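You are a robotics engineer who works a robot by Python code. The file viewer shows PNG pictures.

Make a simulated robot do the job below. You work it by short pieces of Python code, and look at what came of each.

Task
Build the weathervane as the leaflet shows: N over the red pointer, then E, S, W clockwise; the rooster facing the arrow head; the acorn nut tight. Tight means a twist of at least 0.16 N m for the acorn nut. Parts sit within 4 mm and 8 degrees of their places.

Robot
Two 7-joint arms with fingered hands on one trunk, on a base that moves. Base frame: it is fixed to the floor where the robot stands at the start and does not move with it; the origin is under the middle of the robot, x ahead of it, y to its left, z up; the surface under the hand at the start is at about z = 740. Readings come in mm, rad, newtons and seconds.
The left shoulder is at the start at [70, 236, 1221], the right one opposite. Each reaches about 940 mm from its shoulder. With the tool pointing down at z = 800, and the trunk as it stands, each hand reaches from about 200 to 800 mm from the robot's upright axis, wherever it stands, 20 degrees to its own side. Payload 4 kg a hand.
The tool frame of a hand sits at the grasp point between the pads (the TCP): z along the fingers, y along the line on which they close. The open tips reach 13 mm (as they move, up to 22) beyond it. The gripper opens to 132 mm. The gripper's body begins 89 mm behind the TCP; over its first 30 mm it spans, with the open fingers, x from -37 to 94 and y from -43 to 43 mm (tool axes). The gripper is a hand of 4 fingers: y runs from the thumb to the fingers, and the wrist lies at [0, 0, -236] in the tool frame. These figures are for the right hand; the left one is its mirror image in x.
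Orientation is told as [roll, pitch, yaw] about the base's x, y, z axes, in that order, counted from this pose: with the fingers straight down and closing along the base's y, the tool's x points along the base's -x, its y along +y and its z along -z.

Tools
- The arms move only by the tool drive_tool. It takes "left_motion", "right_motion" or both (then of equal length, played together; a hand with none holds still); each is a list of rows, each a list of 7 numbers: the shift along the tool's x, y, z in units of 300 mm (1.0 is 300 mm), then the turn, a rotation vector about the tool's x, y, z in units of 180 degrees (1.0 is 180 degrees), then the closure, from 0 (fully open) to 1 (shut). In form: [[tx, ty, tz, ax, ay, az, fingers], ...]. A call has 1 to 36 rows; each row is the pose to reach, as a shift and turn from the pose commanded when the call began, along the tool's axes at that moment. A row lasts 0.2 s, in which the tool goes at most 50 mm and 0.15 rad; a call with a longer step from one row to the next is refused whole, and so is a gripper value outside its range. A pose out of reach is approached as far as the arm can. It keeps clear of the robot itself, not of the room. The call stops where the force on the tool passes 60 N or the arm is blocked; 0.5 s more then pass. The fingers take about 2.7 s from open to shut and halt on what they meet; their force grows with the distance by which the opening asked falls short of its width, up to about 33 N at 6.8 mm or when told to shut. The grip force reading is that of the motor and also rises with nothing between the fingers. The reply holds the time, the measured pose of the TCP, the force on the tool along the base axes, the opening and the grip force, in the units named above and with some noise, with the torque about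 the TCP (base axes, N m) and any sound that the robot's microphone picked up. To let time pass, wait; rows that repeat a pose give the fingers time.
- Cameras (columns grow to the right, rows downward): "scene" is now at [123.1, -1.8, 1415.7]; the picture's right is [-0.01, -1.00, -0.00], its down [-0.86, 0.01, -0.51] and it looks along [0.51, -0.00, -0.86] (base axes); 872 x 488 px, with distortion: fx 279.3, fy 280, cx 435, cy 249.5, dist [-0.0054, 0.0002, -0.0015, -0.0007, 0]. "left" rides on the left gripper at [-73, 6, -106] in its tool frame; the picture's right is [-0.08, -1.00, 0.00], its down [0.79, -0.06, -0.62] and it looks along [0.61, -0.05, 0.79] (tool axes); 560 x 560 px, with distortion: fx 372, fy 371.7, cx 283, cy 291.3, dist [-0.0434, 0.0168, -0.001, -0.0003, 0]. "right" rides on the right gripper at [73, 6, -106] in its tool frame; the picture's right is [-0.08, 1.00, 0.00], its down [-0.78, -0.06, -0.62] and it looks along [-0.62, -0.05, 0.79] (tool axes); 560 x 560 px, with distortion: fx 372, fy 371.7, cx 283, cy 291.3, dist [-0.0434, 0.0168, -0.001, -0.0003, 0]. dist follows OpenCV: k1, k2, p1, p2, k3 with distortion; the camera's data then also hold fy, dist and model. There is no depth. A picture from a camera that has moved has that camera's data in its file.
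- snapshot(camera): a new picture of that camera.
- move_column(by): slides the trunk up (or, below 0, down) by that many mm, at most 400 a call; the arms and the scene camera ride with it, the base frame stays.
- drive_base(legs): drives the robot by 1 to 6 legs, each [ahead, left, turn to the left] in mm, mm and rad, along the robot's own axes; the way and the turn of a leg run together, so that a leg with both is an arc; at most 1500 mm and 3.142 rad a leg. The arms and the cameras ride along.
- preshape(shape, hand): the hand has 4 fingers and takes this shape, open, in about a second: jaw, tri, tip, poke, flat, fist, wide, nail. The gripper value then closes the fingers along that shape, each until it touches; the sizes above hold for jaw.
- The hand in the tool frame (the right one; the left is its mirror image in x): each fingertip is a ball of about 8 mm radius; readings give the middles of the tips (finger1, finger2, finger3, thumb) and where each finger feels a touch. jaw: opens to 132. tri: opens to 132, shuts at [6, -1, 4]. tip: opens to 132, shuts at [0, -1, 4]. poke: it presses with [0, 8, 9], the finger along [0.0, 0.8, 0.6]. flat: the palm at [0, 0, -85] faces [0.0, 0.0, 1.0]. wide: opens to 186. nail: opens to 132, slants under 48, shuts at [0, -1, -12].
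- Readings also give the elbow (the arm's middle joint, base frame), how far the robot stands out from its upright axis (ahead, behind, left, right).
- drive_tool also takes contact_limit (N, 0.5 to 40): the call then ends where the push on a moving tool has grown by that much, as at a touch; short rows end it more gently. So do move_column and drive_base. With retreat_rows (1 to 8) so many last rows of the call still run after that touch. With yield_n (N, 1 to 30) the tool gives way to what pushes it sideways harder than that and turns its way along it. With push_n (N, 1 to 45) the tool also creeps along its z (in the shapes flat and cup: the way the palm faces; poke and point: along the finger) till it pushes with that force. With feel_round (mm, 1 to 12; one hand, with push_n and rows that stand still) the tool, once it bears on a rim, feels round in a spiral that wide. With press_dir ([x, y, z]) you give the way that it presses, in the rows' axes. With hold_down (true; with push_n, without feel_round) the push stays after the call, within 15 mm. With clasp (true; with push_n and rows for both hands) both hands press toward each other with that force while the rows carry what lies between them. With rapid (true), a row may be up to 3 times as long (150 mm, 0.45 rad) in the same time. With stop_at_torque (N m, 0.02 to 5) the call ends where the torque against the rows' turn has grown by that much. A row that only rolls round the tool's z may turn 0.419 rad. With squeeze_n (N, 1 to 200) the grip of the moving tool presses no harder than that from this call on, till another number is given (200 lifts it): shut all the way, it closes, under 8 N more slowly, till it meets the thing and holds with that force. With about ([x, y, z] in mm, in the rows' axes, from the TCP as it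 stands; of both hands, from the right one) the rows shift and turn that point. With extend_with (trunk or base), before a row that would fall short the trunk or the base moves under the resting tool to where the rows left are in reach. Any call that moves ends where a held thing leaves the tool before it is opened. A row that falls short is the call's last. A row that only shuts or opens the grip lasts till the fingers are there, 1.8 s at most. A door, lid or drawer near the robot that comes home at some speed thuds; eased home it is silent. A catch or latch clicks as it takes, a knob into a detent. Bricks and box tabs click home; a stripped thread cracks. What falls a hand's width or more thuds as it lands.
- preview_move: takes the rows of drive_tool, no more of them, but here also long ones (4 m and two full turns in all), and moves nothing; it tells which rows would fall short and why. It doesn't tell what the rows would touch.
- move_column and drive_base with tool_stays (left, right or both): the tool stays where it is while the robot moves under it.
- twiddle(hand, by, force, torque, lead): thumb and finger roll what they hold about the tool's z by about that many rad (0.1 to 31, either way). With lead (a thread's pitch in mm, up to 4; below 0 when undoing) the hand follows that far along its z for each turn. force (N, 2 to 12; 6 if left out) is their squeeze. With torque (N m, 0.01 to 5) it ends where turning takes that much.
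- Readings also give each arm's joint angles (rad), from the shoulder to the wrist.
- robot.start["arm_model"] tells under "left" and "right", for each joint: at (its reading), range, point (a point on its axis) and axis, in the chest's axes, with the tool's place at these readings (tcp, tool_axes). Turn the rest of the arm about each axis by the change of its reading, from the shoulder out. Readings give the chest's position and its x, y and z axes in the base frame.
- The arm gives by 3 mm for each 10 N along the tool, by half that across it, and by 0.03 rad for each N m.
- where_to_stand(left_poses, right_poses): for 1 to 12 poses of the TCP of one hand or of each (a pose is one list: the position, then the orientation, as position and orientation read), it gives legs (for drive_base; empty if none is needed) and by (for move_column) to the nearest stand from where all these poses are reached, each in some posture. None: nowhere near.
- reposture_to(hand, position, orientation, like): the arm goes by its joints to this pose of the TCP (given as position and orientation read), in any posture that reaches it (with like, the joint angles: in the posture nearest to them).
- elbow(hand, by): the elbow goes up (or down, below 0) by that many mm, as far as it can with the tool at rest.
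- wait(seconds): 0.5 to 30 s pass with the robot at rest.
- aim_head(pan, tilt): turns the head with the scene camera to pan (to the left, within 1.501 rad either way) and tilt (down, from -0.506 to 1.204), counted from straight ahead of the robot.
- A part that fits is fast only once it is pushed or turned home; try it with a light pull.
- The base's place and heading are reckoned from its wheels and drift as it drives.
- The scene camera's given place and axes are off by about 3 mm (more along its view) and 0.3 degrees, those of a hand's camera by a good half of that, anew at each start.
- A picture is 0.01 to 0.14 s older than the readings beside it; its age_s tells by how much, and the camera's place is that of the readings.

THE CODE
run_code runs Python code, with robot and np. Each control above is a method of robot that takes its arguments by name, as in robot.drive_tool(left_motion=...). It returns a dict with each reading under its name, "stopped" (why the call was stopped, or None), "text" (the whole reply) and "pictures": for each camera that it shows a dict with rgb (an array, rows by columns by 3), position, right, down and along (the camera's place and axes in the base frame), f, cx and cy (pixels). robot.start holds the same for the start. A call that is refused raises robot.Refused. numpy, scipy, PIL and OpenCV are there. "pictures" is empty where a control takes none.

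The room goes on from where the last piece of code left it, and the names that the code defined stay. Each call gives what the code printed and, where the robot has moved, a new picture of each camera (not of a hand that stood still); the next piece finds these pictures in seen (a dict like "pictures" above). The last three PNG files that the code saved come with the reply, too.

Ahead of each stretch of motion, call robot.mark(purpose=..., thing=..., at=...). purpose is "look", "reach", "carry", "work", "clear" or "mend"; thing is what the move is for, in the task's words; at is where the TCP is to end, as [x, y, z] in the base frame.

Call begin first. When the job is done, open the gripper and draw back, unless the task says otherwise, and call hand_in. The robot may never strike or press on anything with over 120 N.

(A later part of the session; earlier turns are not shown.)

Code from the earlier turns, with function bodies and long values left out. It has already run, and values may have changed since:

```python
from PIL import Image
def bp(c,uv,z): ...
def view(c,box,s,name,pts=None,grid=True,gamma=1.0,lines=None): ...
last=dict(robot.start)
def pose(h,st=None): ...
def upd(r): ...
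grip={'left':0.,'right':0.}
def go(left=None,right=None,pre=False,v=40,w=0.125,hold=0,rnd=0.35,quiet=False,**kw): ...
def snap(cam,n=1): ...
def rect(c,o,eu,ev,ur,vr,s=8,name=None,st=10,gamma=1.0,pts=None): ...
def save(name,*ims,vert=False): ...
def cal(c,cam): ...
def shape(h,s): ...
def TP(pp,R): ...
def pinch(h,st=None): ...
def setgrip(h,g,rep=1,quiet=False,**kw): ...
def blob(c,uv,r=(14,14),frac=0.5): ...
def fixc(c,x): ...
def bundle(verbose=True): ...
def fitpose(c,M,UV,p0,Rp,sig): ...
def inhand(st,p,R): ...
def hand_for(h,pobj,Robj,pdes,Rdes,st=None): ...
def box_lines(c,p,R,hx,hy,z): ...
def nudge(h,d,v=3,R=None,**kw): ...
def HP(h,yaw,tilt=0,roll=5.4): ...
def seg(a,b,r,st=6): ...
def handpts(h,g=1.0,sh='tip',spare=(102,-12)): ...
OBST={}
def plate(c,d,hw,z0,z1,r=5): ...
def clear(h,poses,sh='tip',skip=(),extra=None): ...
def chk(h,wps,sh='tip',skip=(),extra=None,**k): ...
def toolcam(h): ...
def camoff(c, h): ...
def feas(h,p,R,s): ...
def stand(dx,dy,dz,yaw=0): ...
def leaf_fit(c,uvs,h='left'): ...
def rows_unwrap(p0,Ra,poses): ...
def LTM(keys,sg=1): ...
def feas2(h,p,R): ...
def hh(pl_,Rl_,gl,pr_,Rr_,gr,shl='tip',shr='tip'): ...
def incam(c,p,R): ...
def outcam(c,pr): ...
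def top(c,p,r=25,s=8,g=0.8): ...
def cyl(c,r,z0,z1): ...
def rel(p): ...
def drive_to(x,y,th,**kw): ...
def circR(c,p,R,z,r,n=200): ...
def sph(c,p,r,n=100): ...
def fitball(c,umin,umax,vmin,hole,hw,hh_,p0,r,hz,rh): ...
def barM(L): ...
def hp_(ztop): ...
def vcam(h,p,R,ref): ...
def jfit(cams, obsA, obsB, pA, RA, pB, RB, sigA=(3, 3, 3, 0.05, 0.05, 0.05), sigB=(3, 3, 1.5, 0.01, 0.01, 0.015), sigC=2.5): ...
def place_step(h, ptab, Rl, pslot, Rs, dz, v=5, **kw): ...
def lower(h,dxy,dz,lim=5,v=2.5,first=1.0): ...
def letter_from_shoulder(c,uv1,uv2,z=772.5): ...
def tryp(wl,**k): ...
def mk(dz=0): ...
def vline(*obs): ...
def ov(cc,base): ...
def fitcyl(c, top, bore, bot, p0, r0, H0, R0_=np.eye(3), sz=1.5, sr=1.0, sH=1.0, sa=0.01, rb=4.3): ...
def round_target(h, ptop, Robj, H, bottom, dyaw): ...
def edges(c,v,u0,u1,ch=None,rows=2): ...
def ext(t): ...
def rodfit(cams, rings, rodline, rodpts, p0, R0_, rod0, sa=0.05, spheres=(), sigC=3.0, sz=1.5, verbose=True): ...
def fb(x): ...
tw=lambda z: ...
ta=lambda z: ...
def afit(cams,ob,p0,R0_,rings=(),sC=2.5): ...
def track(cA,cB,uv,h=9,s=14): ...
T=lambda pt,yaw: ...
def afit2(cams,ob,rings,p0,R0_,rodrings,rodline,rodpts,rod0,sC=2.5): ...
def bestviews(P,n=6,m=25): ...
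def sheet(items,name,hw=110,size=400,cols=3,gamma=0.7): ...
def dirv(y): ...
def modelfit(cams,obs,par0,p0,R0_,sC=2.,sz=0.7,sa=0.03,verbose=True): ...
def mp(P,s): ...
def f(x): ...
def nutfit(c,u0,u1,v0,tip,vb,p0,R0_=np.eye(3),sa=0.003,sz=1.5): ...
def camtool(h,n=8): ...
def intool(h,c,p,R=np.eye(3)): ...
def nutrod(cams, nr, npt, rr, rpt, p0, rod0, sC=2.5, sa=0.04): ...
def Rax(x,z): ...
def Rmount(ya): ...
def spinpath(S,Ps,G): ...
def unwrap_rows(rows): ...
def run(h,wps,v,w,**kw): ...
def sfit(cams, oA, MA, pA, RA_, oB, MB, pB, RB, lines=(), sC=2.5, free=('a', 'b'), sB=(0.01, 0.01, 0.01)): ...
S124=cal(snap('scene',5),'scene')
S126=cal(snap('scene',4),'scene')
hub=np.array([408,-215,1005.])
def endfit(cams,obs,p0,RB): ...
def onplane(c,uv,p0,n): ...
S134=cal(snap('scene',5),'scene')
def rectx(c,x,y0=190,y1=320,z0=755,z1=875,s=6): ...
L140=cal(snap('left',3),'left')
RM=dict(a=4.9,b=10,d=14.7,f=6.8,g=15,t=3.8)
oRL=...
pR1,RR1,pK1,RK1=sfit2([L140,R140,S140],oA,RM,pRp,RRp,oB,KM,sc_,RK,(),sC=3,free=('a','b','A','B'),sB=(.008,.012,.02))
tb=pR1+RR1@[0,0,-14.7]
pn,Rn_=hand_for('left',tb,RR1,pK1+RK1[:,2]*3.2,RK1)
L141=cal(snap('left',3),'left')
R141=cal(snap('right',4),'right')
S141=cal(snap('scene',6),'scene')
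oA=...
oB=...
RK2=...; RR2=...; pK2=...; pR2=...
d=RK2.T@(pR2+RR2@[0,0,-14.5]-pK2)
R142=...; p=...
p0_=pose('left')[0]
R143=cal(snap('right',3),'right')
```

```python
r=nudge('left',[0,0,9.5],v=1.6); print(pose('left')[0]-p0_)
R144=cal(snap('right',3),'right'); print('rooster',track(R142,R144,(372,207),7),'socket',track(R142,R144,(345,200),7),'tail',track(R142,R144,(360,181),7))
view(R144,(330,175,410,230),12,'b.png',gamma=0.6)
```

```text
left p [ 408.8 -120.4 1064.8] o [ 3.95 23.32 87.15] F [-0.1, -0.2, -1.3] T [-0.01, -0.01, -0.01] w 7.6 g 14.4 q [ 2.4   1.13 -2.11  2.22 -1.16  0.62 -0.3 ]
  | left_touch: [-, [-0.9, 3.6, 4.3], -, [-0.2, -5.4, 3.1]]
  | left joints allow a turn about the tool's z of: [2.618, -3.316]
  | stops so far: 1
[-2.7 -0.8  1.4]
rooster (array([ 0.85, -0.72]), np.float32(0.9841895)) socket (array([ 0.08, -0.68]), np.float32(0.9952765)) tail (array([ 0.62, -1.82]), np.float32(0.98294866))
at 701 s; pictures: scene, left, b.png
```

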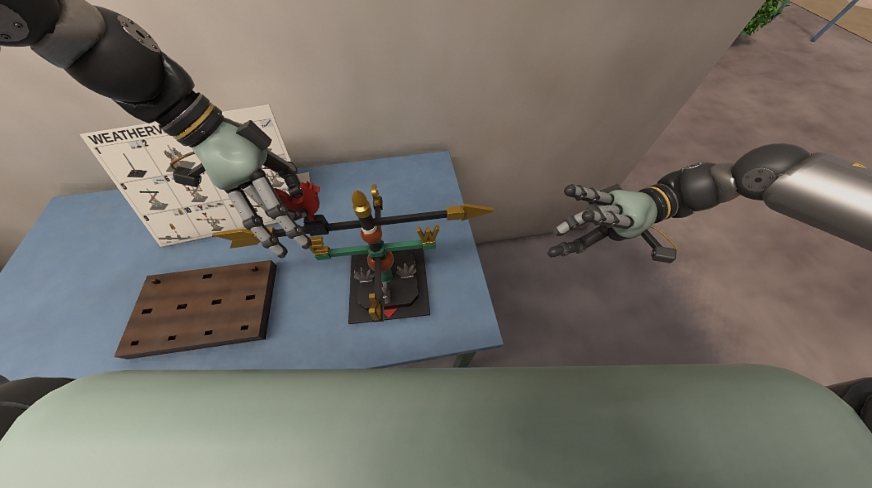

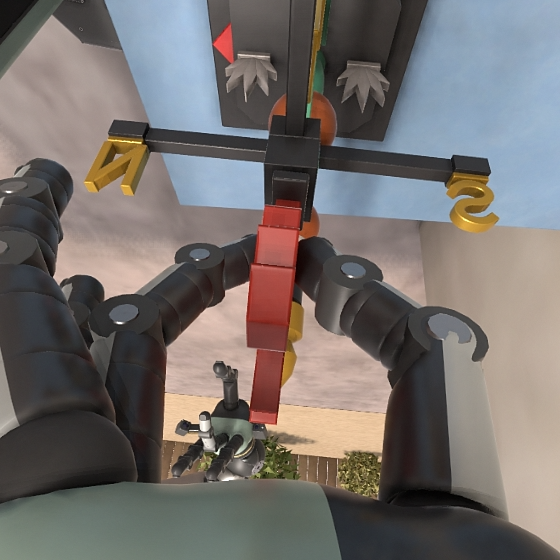

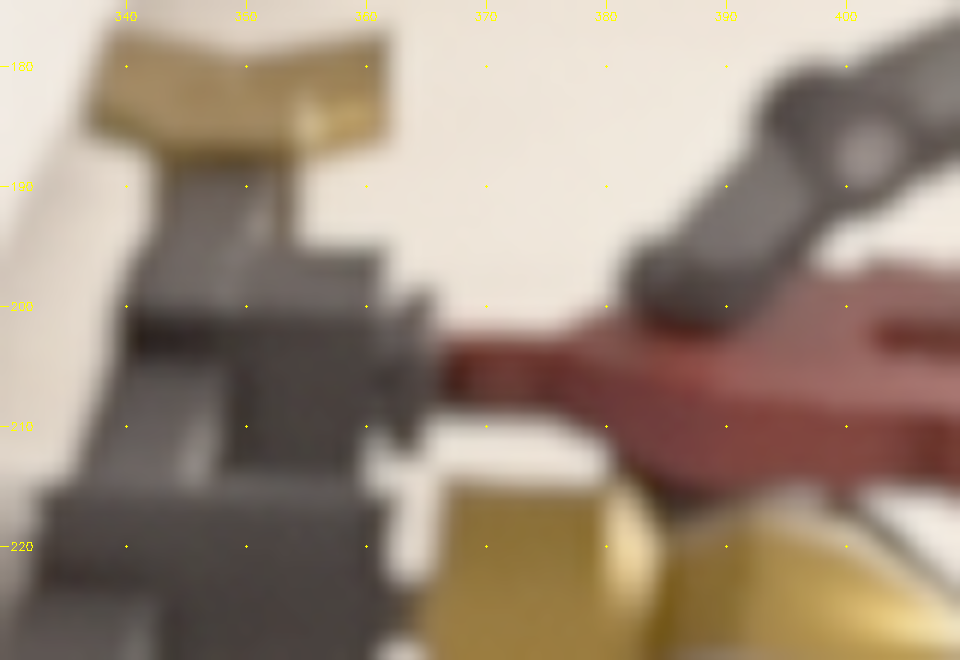

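```python
r=nudge('left',[1.8,0.4,-4.5],v=1.2,contact_limit=3.5); print(pose('left')[0]-p0_)
R145=cal(snap('right',3),'right'); d,q=track(R142,R145,(372,207),7); print('rooster',d,q,'tail',track(R142,R145,(360,181),7))
p,R=pose('left')
W=[(p-R[:,2]*72,R,0.5),(np.array([450,110,1130.]),HP('left',84,35,0),0.3)]
OBST.pop('rooster',None); OBST['roosterP']=np.array([[411,-123+y,1028+z,6] for y,z in((0,10),(0,25),(0,42),(-20,40),(-25,60),(-22,80),(-36,68),(20,40),(25,60),(20,75),(40,68),(40,50))])
grip['left']=0.58; chk('left',W,'tip',skip=('leafL','leafN','leafF','leafR')); t=tryp(W,v=28,w=0.1)['text']; grip['left']=1.
if abs(d[0])<0.6 and 'every row' in t:
    robot.mark(purpose='clear',thing='rooster',at=[450,110,1130])
    setgrip('left',0.58,quiet=True); print(last['left_width'])
    r=run('left',W,26,0.1)
    L146=cal(snap('left',3),'left'); R146=cal(snap('right',4),'right'); S146=cal(snap('scene',8),'scene')
    view(S146,(200,160,510,335),3.8,'s.png',gamma=0.65,grid=False)
```

```text
left p [ 412.5 -119.6 1064.4] o [ 3.95 23.32 87.15] F [-1.0, -0.5, 0.2] T [0.01, 0.0, 0.01] w 7.6 g 15.1 q [ 2.39  1.13 -2.11  2.21 -1.16  0.61 -0.31]
STOPPED stopped in row 6 (left hand): the force on the tool changed by as much as was asked; the commanded pose now lies on the row's line, as far along as the tool got
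  | left_touch: [-, [-0.6, 4.4, 3.8], -, [0.6, -6.6, 3.8]]
  | left joints allow a turn about the tool's z of: [2.618, -3.316]
  | stops so far: 1
  | stopped in row 6 (left hand): the force on the tool changed by as much as was asked; the commanded pose now lies on the row's line, as far along as the tool got
[1. 0. 1.]
rooster [-0.02  0.22] 0.9885454 tail (array([0.25, 0.86]), np.float32(0.99439603))
clear {'roosterP': (19, 4)}
left hand would fall short: row 8, 9, 10, 11, 12 (row 8: joint 3, 5 at its end (1 is at the shoulder); short by 6.0 mm and 0.0 rad; another posture of the arm reaches the last pose; with extend_with the robot looks for a place from which the rows are in reach)
at 703 s; pictures: scene
```

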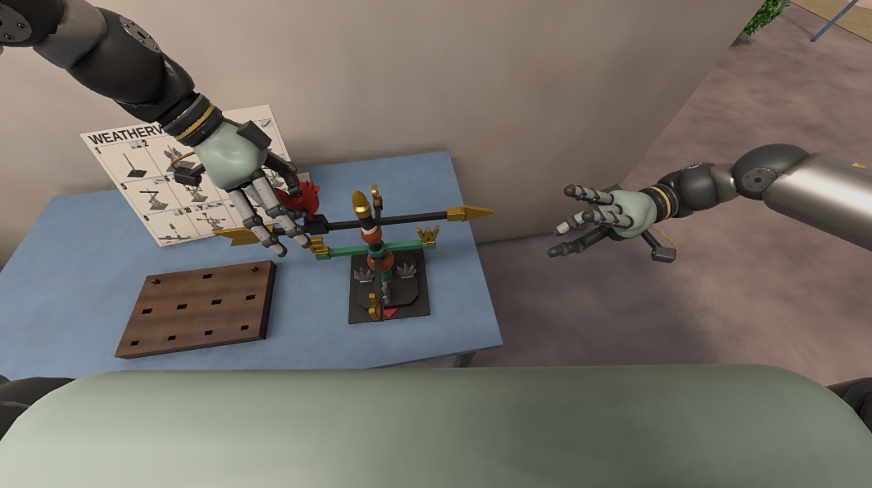

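```python
p,R=pose('left'); grip['left']=0.58; ok=None
for e,ya_,tl in(((560,40,1125),60,25),((540,20,1140),65,20),((520,0,1150),70,15)):
    W=[(p-R[:,2]*72,R,0.5),(np.array(e,float),HP('left',ya_,tl,0),0.35)]
    c=chk('left',W,'tip',skip=('leafL','leafN','leafF','leafR')); t=tryp(W,v=26,w=0.1)['text']
    if 'every row' in t and all(v[0]>12 for v in c.values()): ok=W; break
grip['left']=1.
if ok:
    robot.mark(purpose='clear',thing='rooster',at=[float(x) for x in ok[-1][0]])
    setgrip('left',0.58,quiet=True); print(last['left_width'])
    r=run('left',ok,26,0.1)
    L146=cal(snap('left',3),'left'); R146=cal(snap('right',4),'right'); S146=cal(snap('scene',8),'scene')
    view(S146,(200,160,510,335),3.8,'s.png',gamma=0.65,grid=False)
    Image.fromarray(np.rot90(view(R146,(60,60,460,360),3,None,gamma=0.7,grid=False))).save('r.png')
```

```text
clear {'roosterP': (19, 4)}
left hand would fall short: row 11, 12 (row 11: joint 3, 5 at its end (1 is at the shoulder); short by 17.0 mm and 0.035 rad; another posture of the arm reaches the last pose; with extend_with the robot looks for a place from which the rows are in reach)
clear {'roosterP': (19, 4)}
every row is in reach
54.2
left p [ 542.    19.2 1139.9] o [ 0.17 20.28 65.26] F [0.2, 0.4, 0.4] T [-0.01, 0.04, 0.0] w 84.1 g 0.0 q [ 2.52  0.73 -2.58  1.39 -1.43  1.04 -1.5 ]
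  | left joints allow a turn about the tool's z of: [1.396, -4.538]
  | stops so far: 1
at 708 s; pictures: scene, left, s.png, r.png
```

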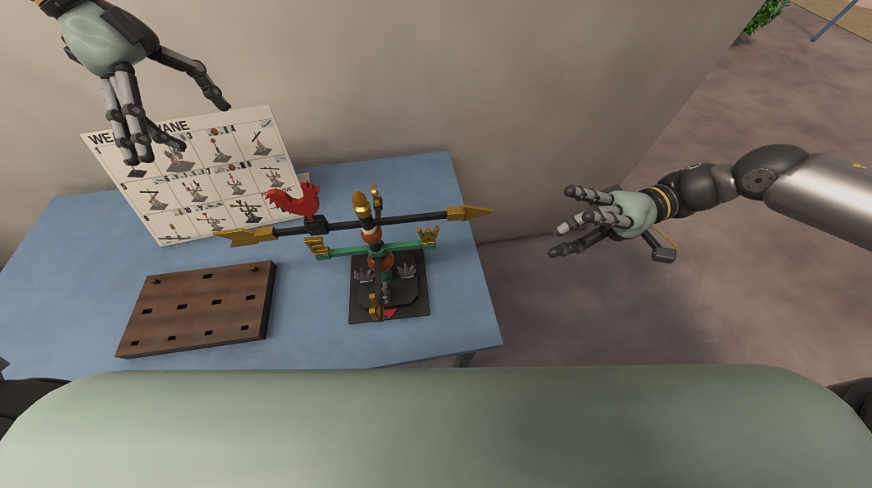

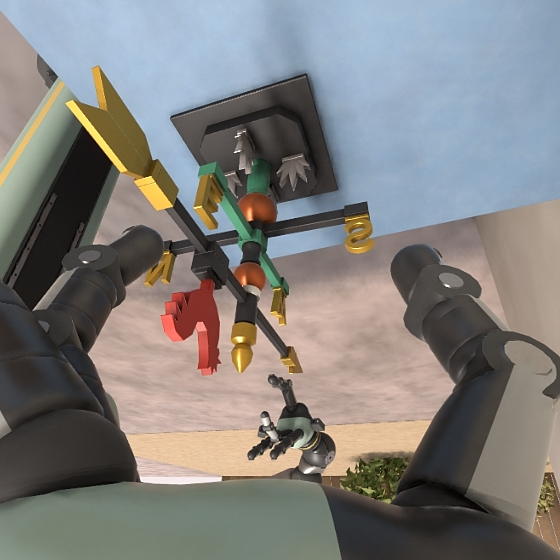

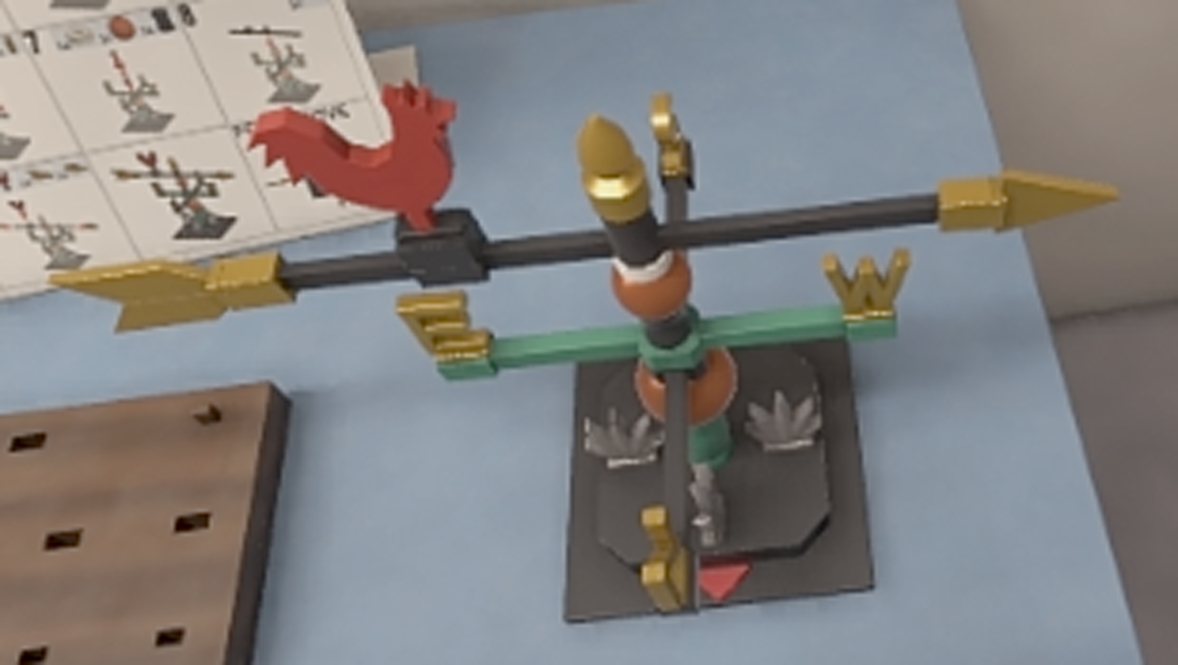

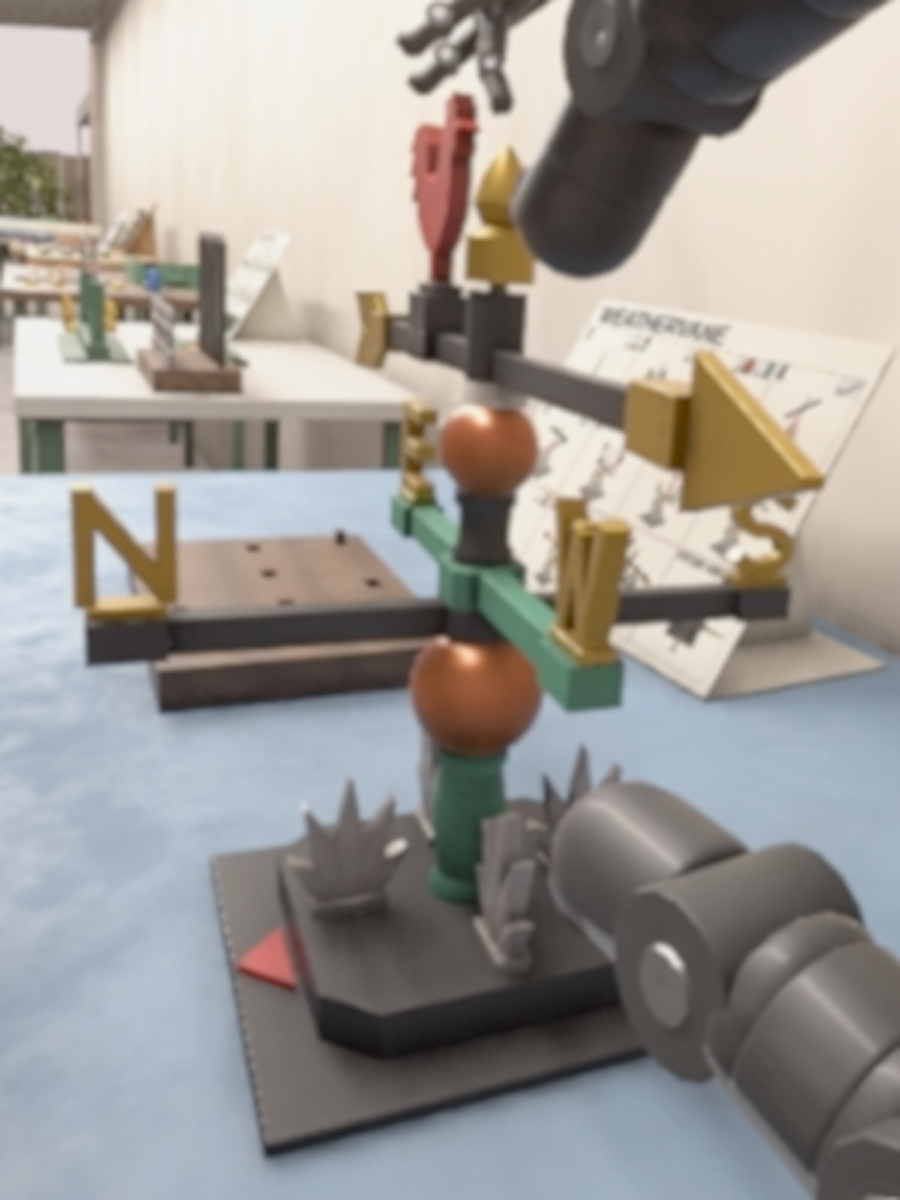

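```python
r=upd(robot.wait(seconds=3)); print([l for l in r['text'].split('\n') if 'heard' in l or 'touch' in l])
S147=cal(snap('scene',8),'scene'); L147=cal(snap('left',4),'left')
for nm,uv in(('tail',(262,232)),('head',(452,212)),('rooster',(295,195)),('W',(428,236))): print(nm,track(S146,S147,uv,9))
a=view(S147,(245,210,335,255),12,None,gamma=0.55); b=view(S147,(420,190,510,235),12,None,gamma=0.55); Image.fromarray(np.vstack([a,b])).save('s.png')
view(L147,(110,140,310,390),4.2,'l.png',gamma=0.65)
```

```text
[]
tail (array([-0.2 ,  0.06]), np.float32(0.9888258))
head (array([-0.05, -0.  ]), np.float32(0.99220663))
rooster (array([-0.08,  0.08]), np.float32(0.99612665))
W (array([-0.03, -0.02]), np.float32(0.9793626))
at 711 s; pictures: scene, s.png, l.png
```

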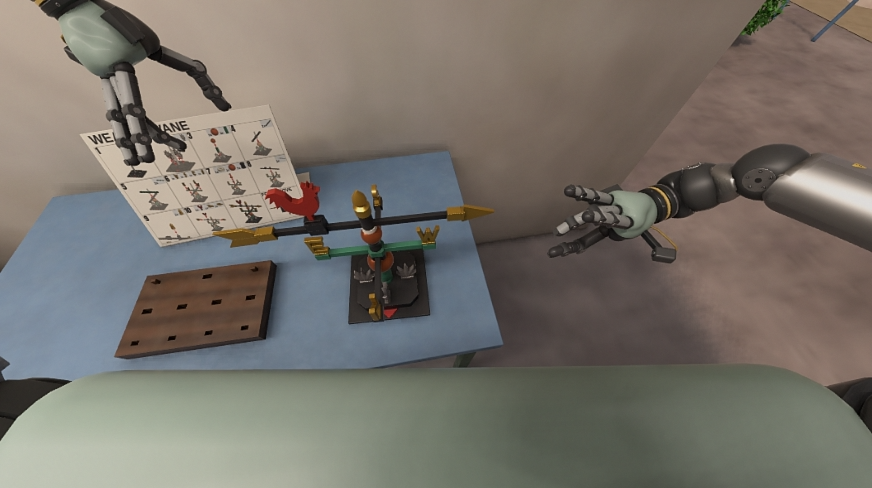

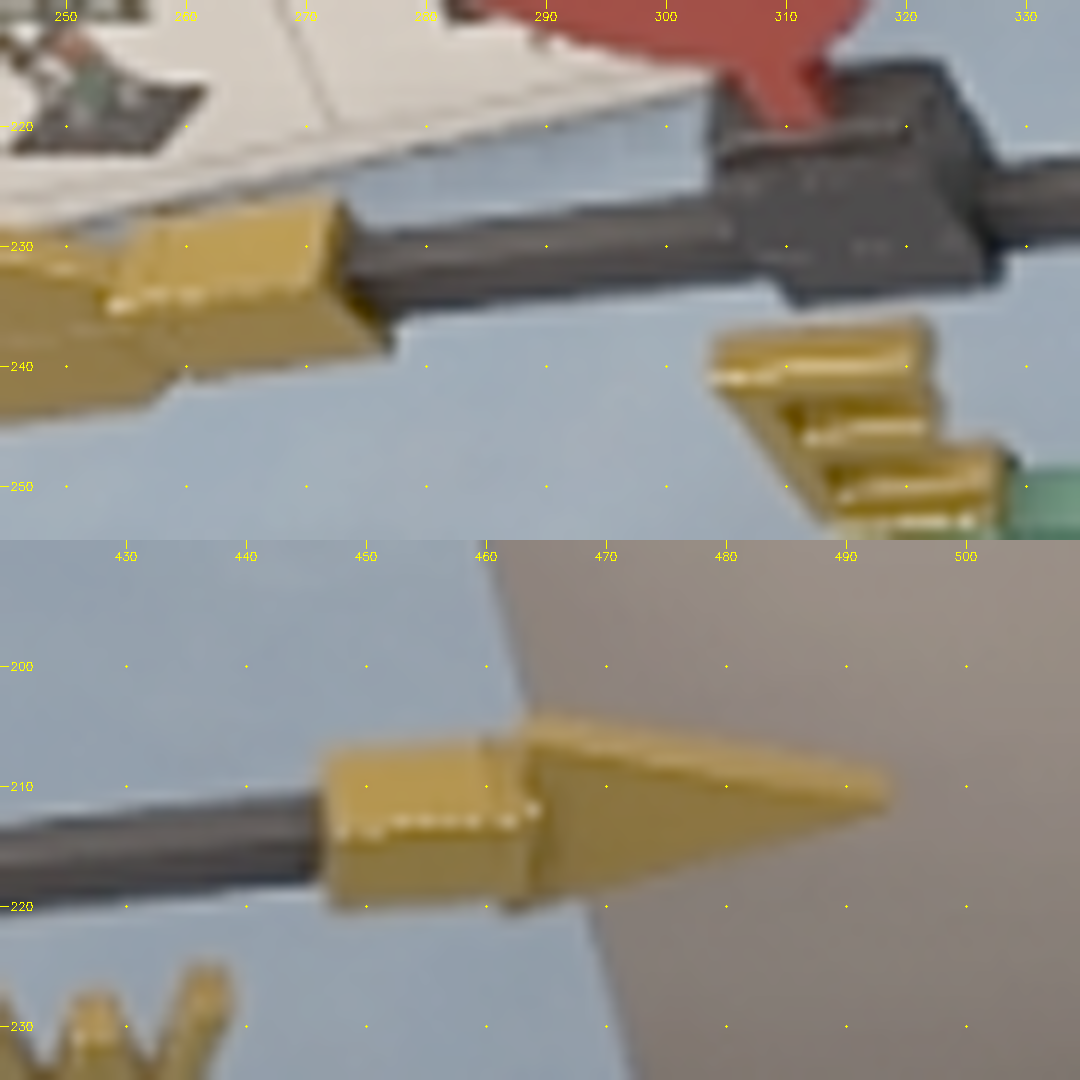

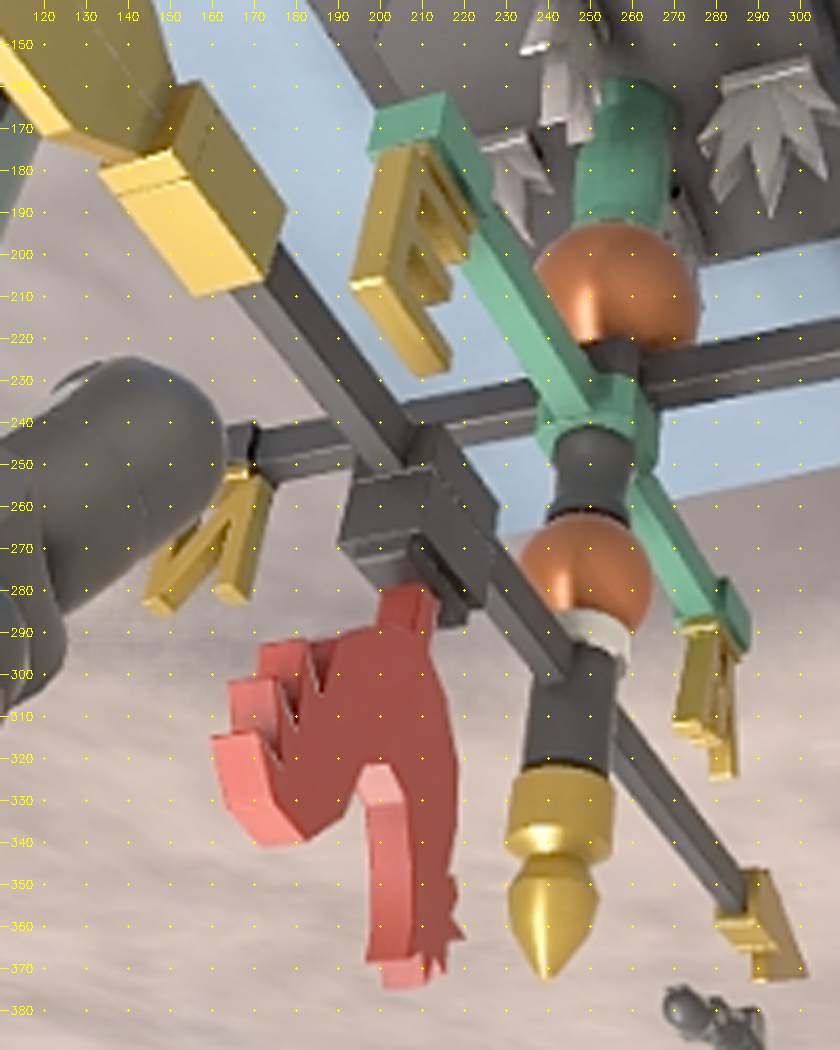

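```python
def along(c,uv,yaw,off):
    n=dirv(yaw+90); P_=onplane(c,uv,hub*[1,1,0]+np.array([1.5,1,0])+n*off,n); return (P_-hub)@dirv(yaw),P_[2]
for nm,c,yaw in(('now',S147,87.4),('tail home',S134,89.3),('head home',S126,87.5)):
    pts={}
    for k,uv,off,h in(('sock',(310.7,235.3),10.3,6),('tail',(277.2,239),7.8,5),('head',(446.7,220.3),7.8,5)):
        if c is not S147:
            if k=='tail' and c is S126: continue
            d,q=track(S147,c,uv,h,s=6); uv=np.array(uv)+d
        pts[k]=np.round(along(c,uv,yaw,off),1)
    print(nm,pts,'tail-sock',pts['tail'][0]-pts['sock'][0] if 'tail' in pts else None,'sock-head',pts['sock'][0]-pts['head'][0])
a=bp(S147,(272.5,225.8),1009.5); b=bp(S147,(446.7,206.8),1016); print('arrow yaw',np.degrees(np.arctan2(*(a-b)[[1,0]])))
print('base',track(S124,S147,(349,321),8),track(S124,S147,(428,313),8),'rack',track(S124,S147,(270,262),8),'leaflet',track(S124,S147,(160,243),8))
```

```text
now {'sock': array([107.3, 993.2]), 'tail': array([170.2, 987.5]), 'head': array([-142.7,  998.4])} tail-sock 62.89999999999999 sock-head 250.0
tail home {'sock': array([107.2, 997.9]), 'tail': array([168.9, 994.9]), 'head': array([-142.2,  992.2])} tail-sock 61.7 sock-head 249.39999999999998
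head home {'sock': array([108.1, 993.2]), 'head': array([-142.6, 1000. ])} tail-sock None sock-head 250.7
arrow yaw 88.03023366867785
base (array([0.67, 0.11]), np.float32(0.981366)) (array([0.24, 0.29]), np.float32(0.9727811)) rack (array([-13.15,   6.65]), np.float32(0.60050327)) leaflet (array([0.79, 0.31]), np.float32(0.91120034))
at 711 s; pictures: none, as the robot has not moved
```

Request:
hand_in()

```text
Handed in.
```

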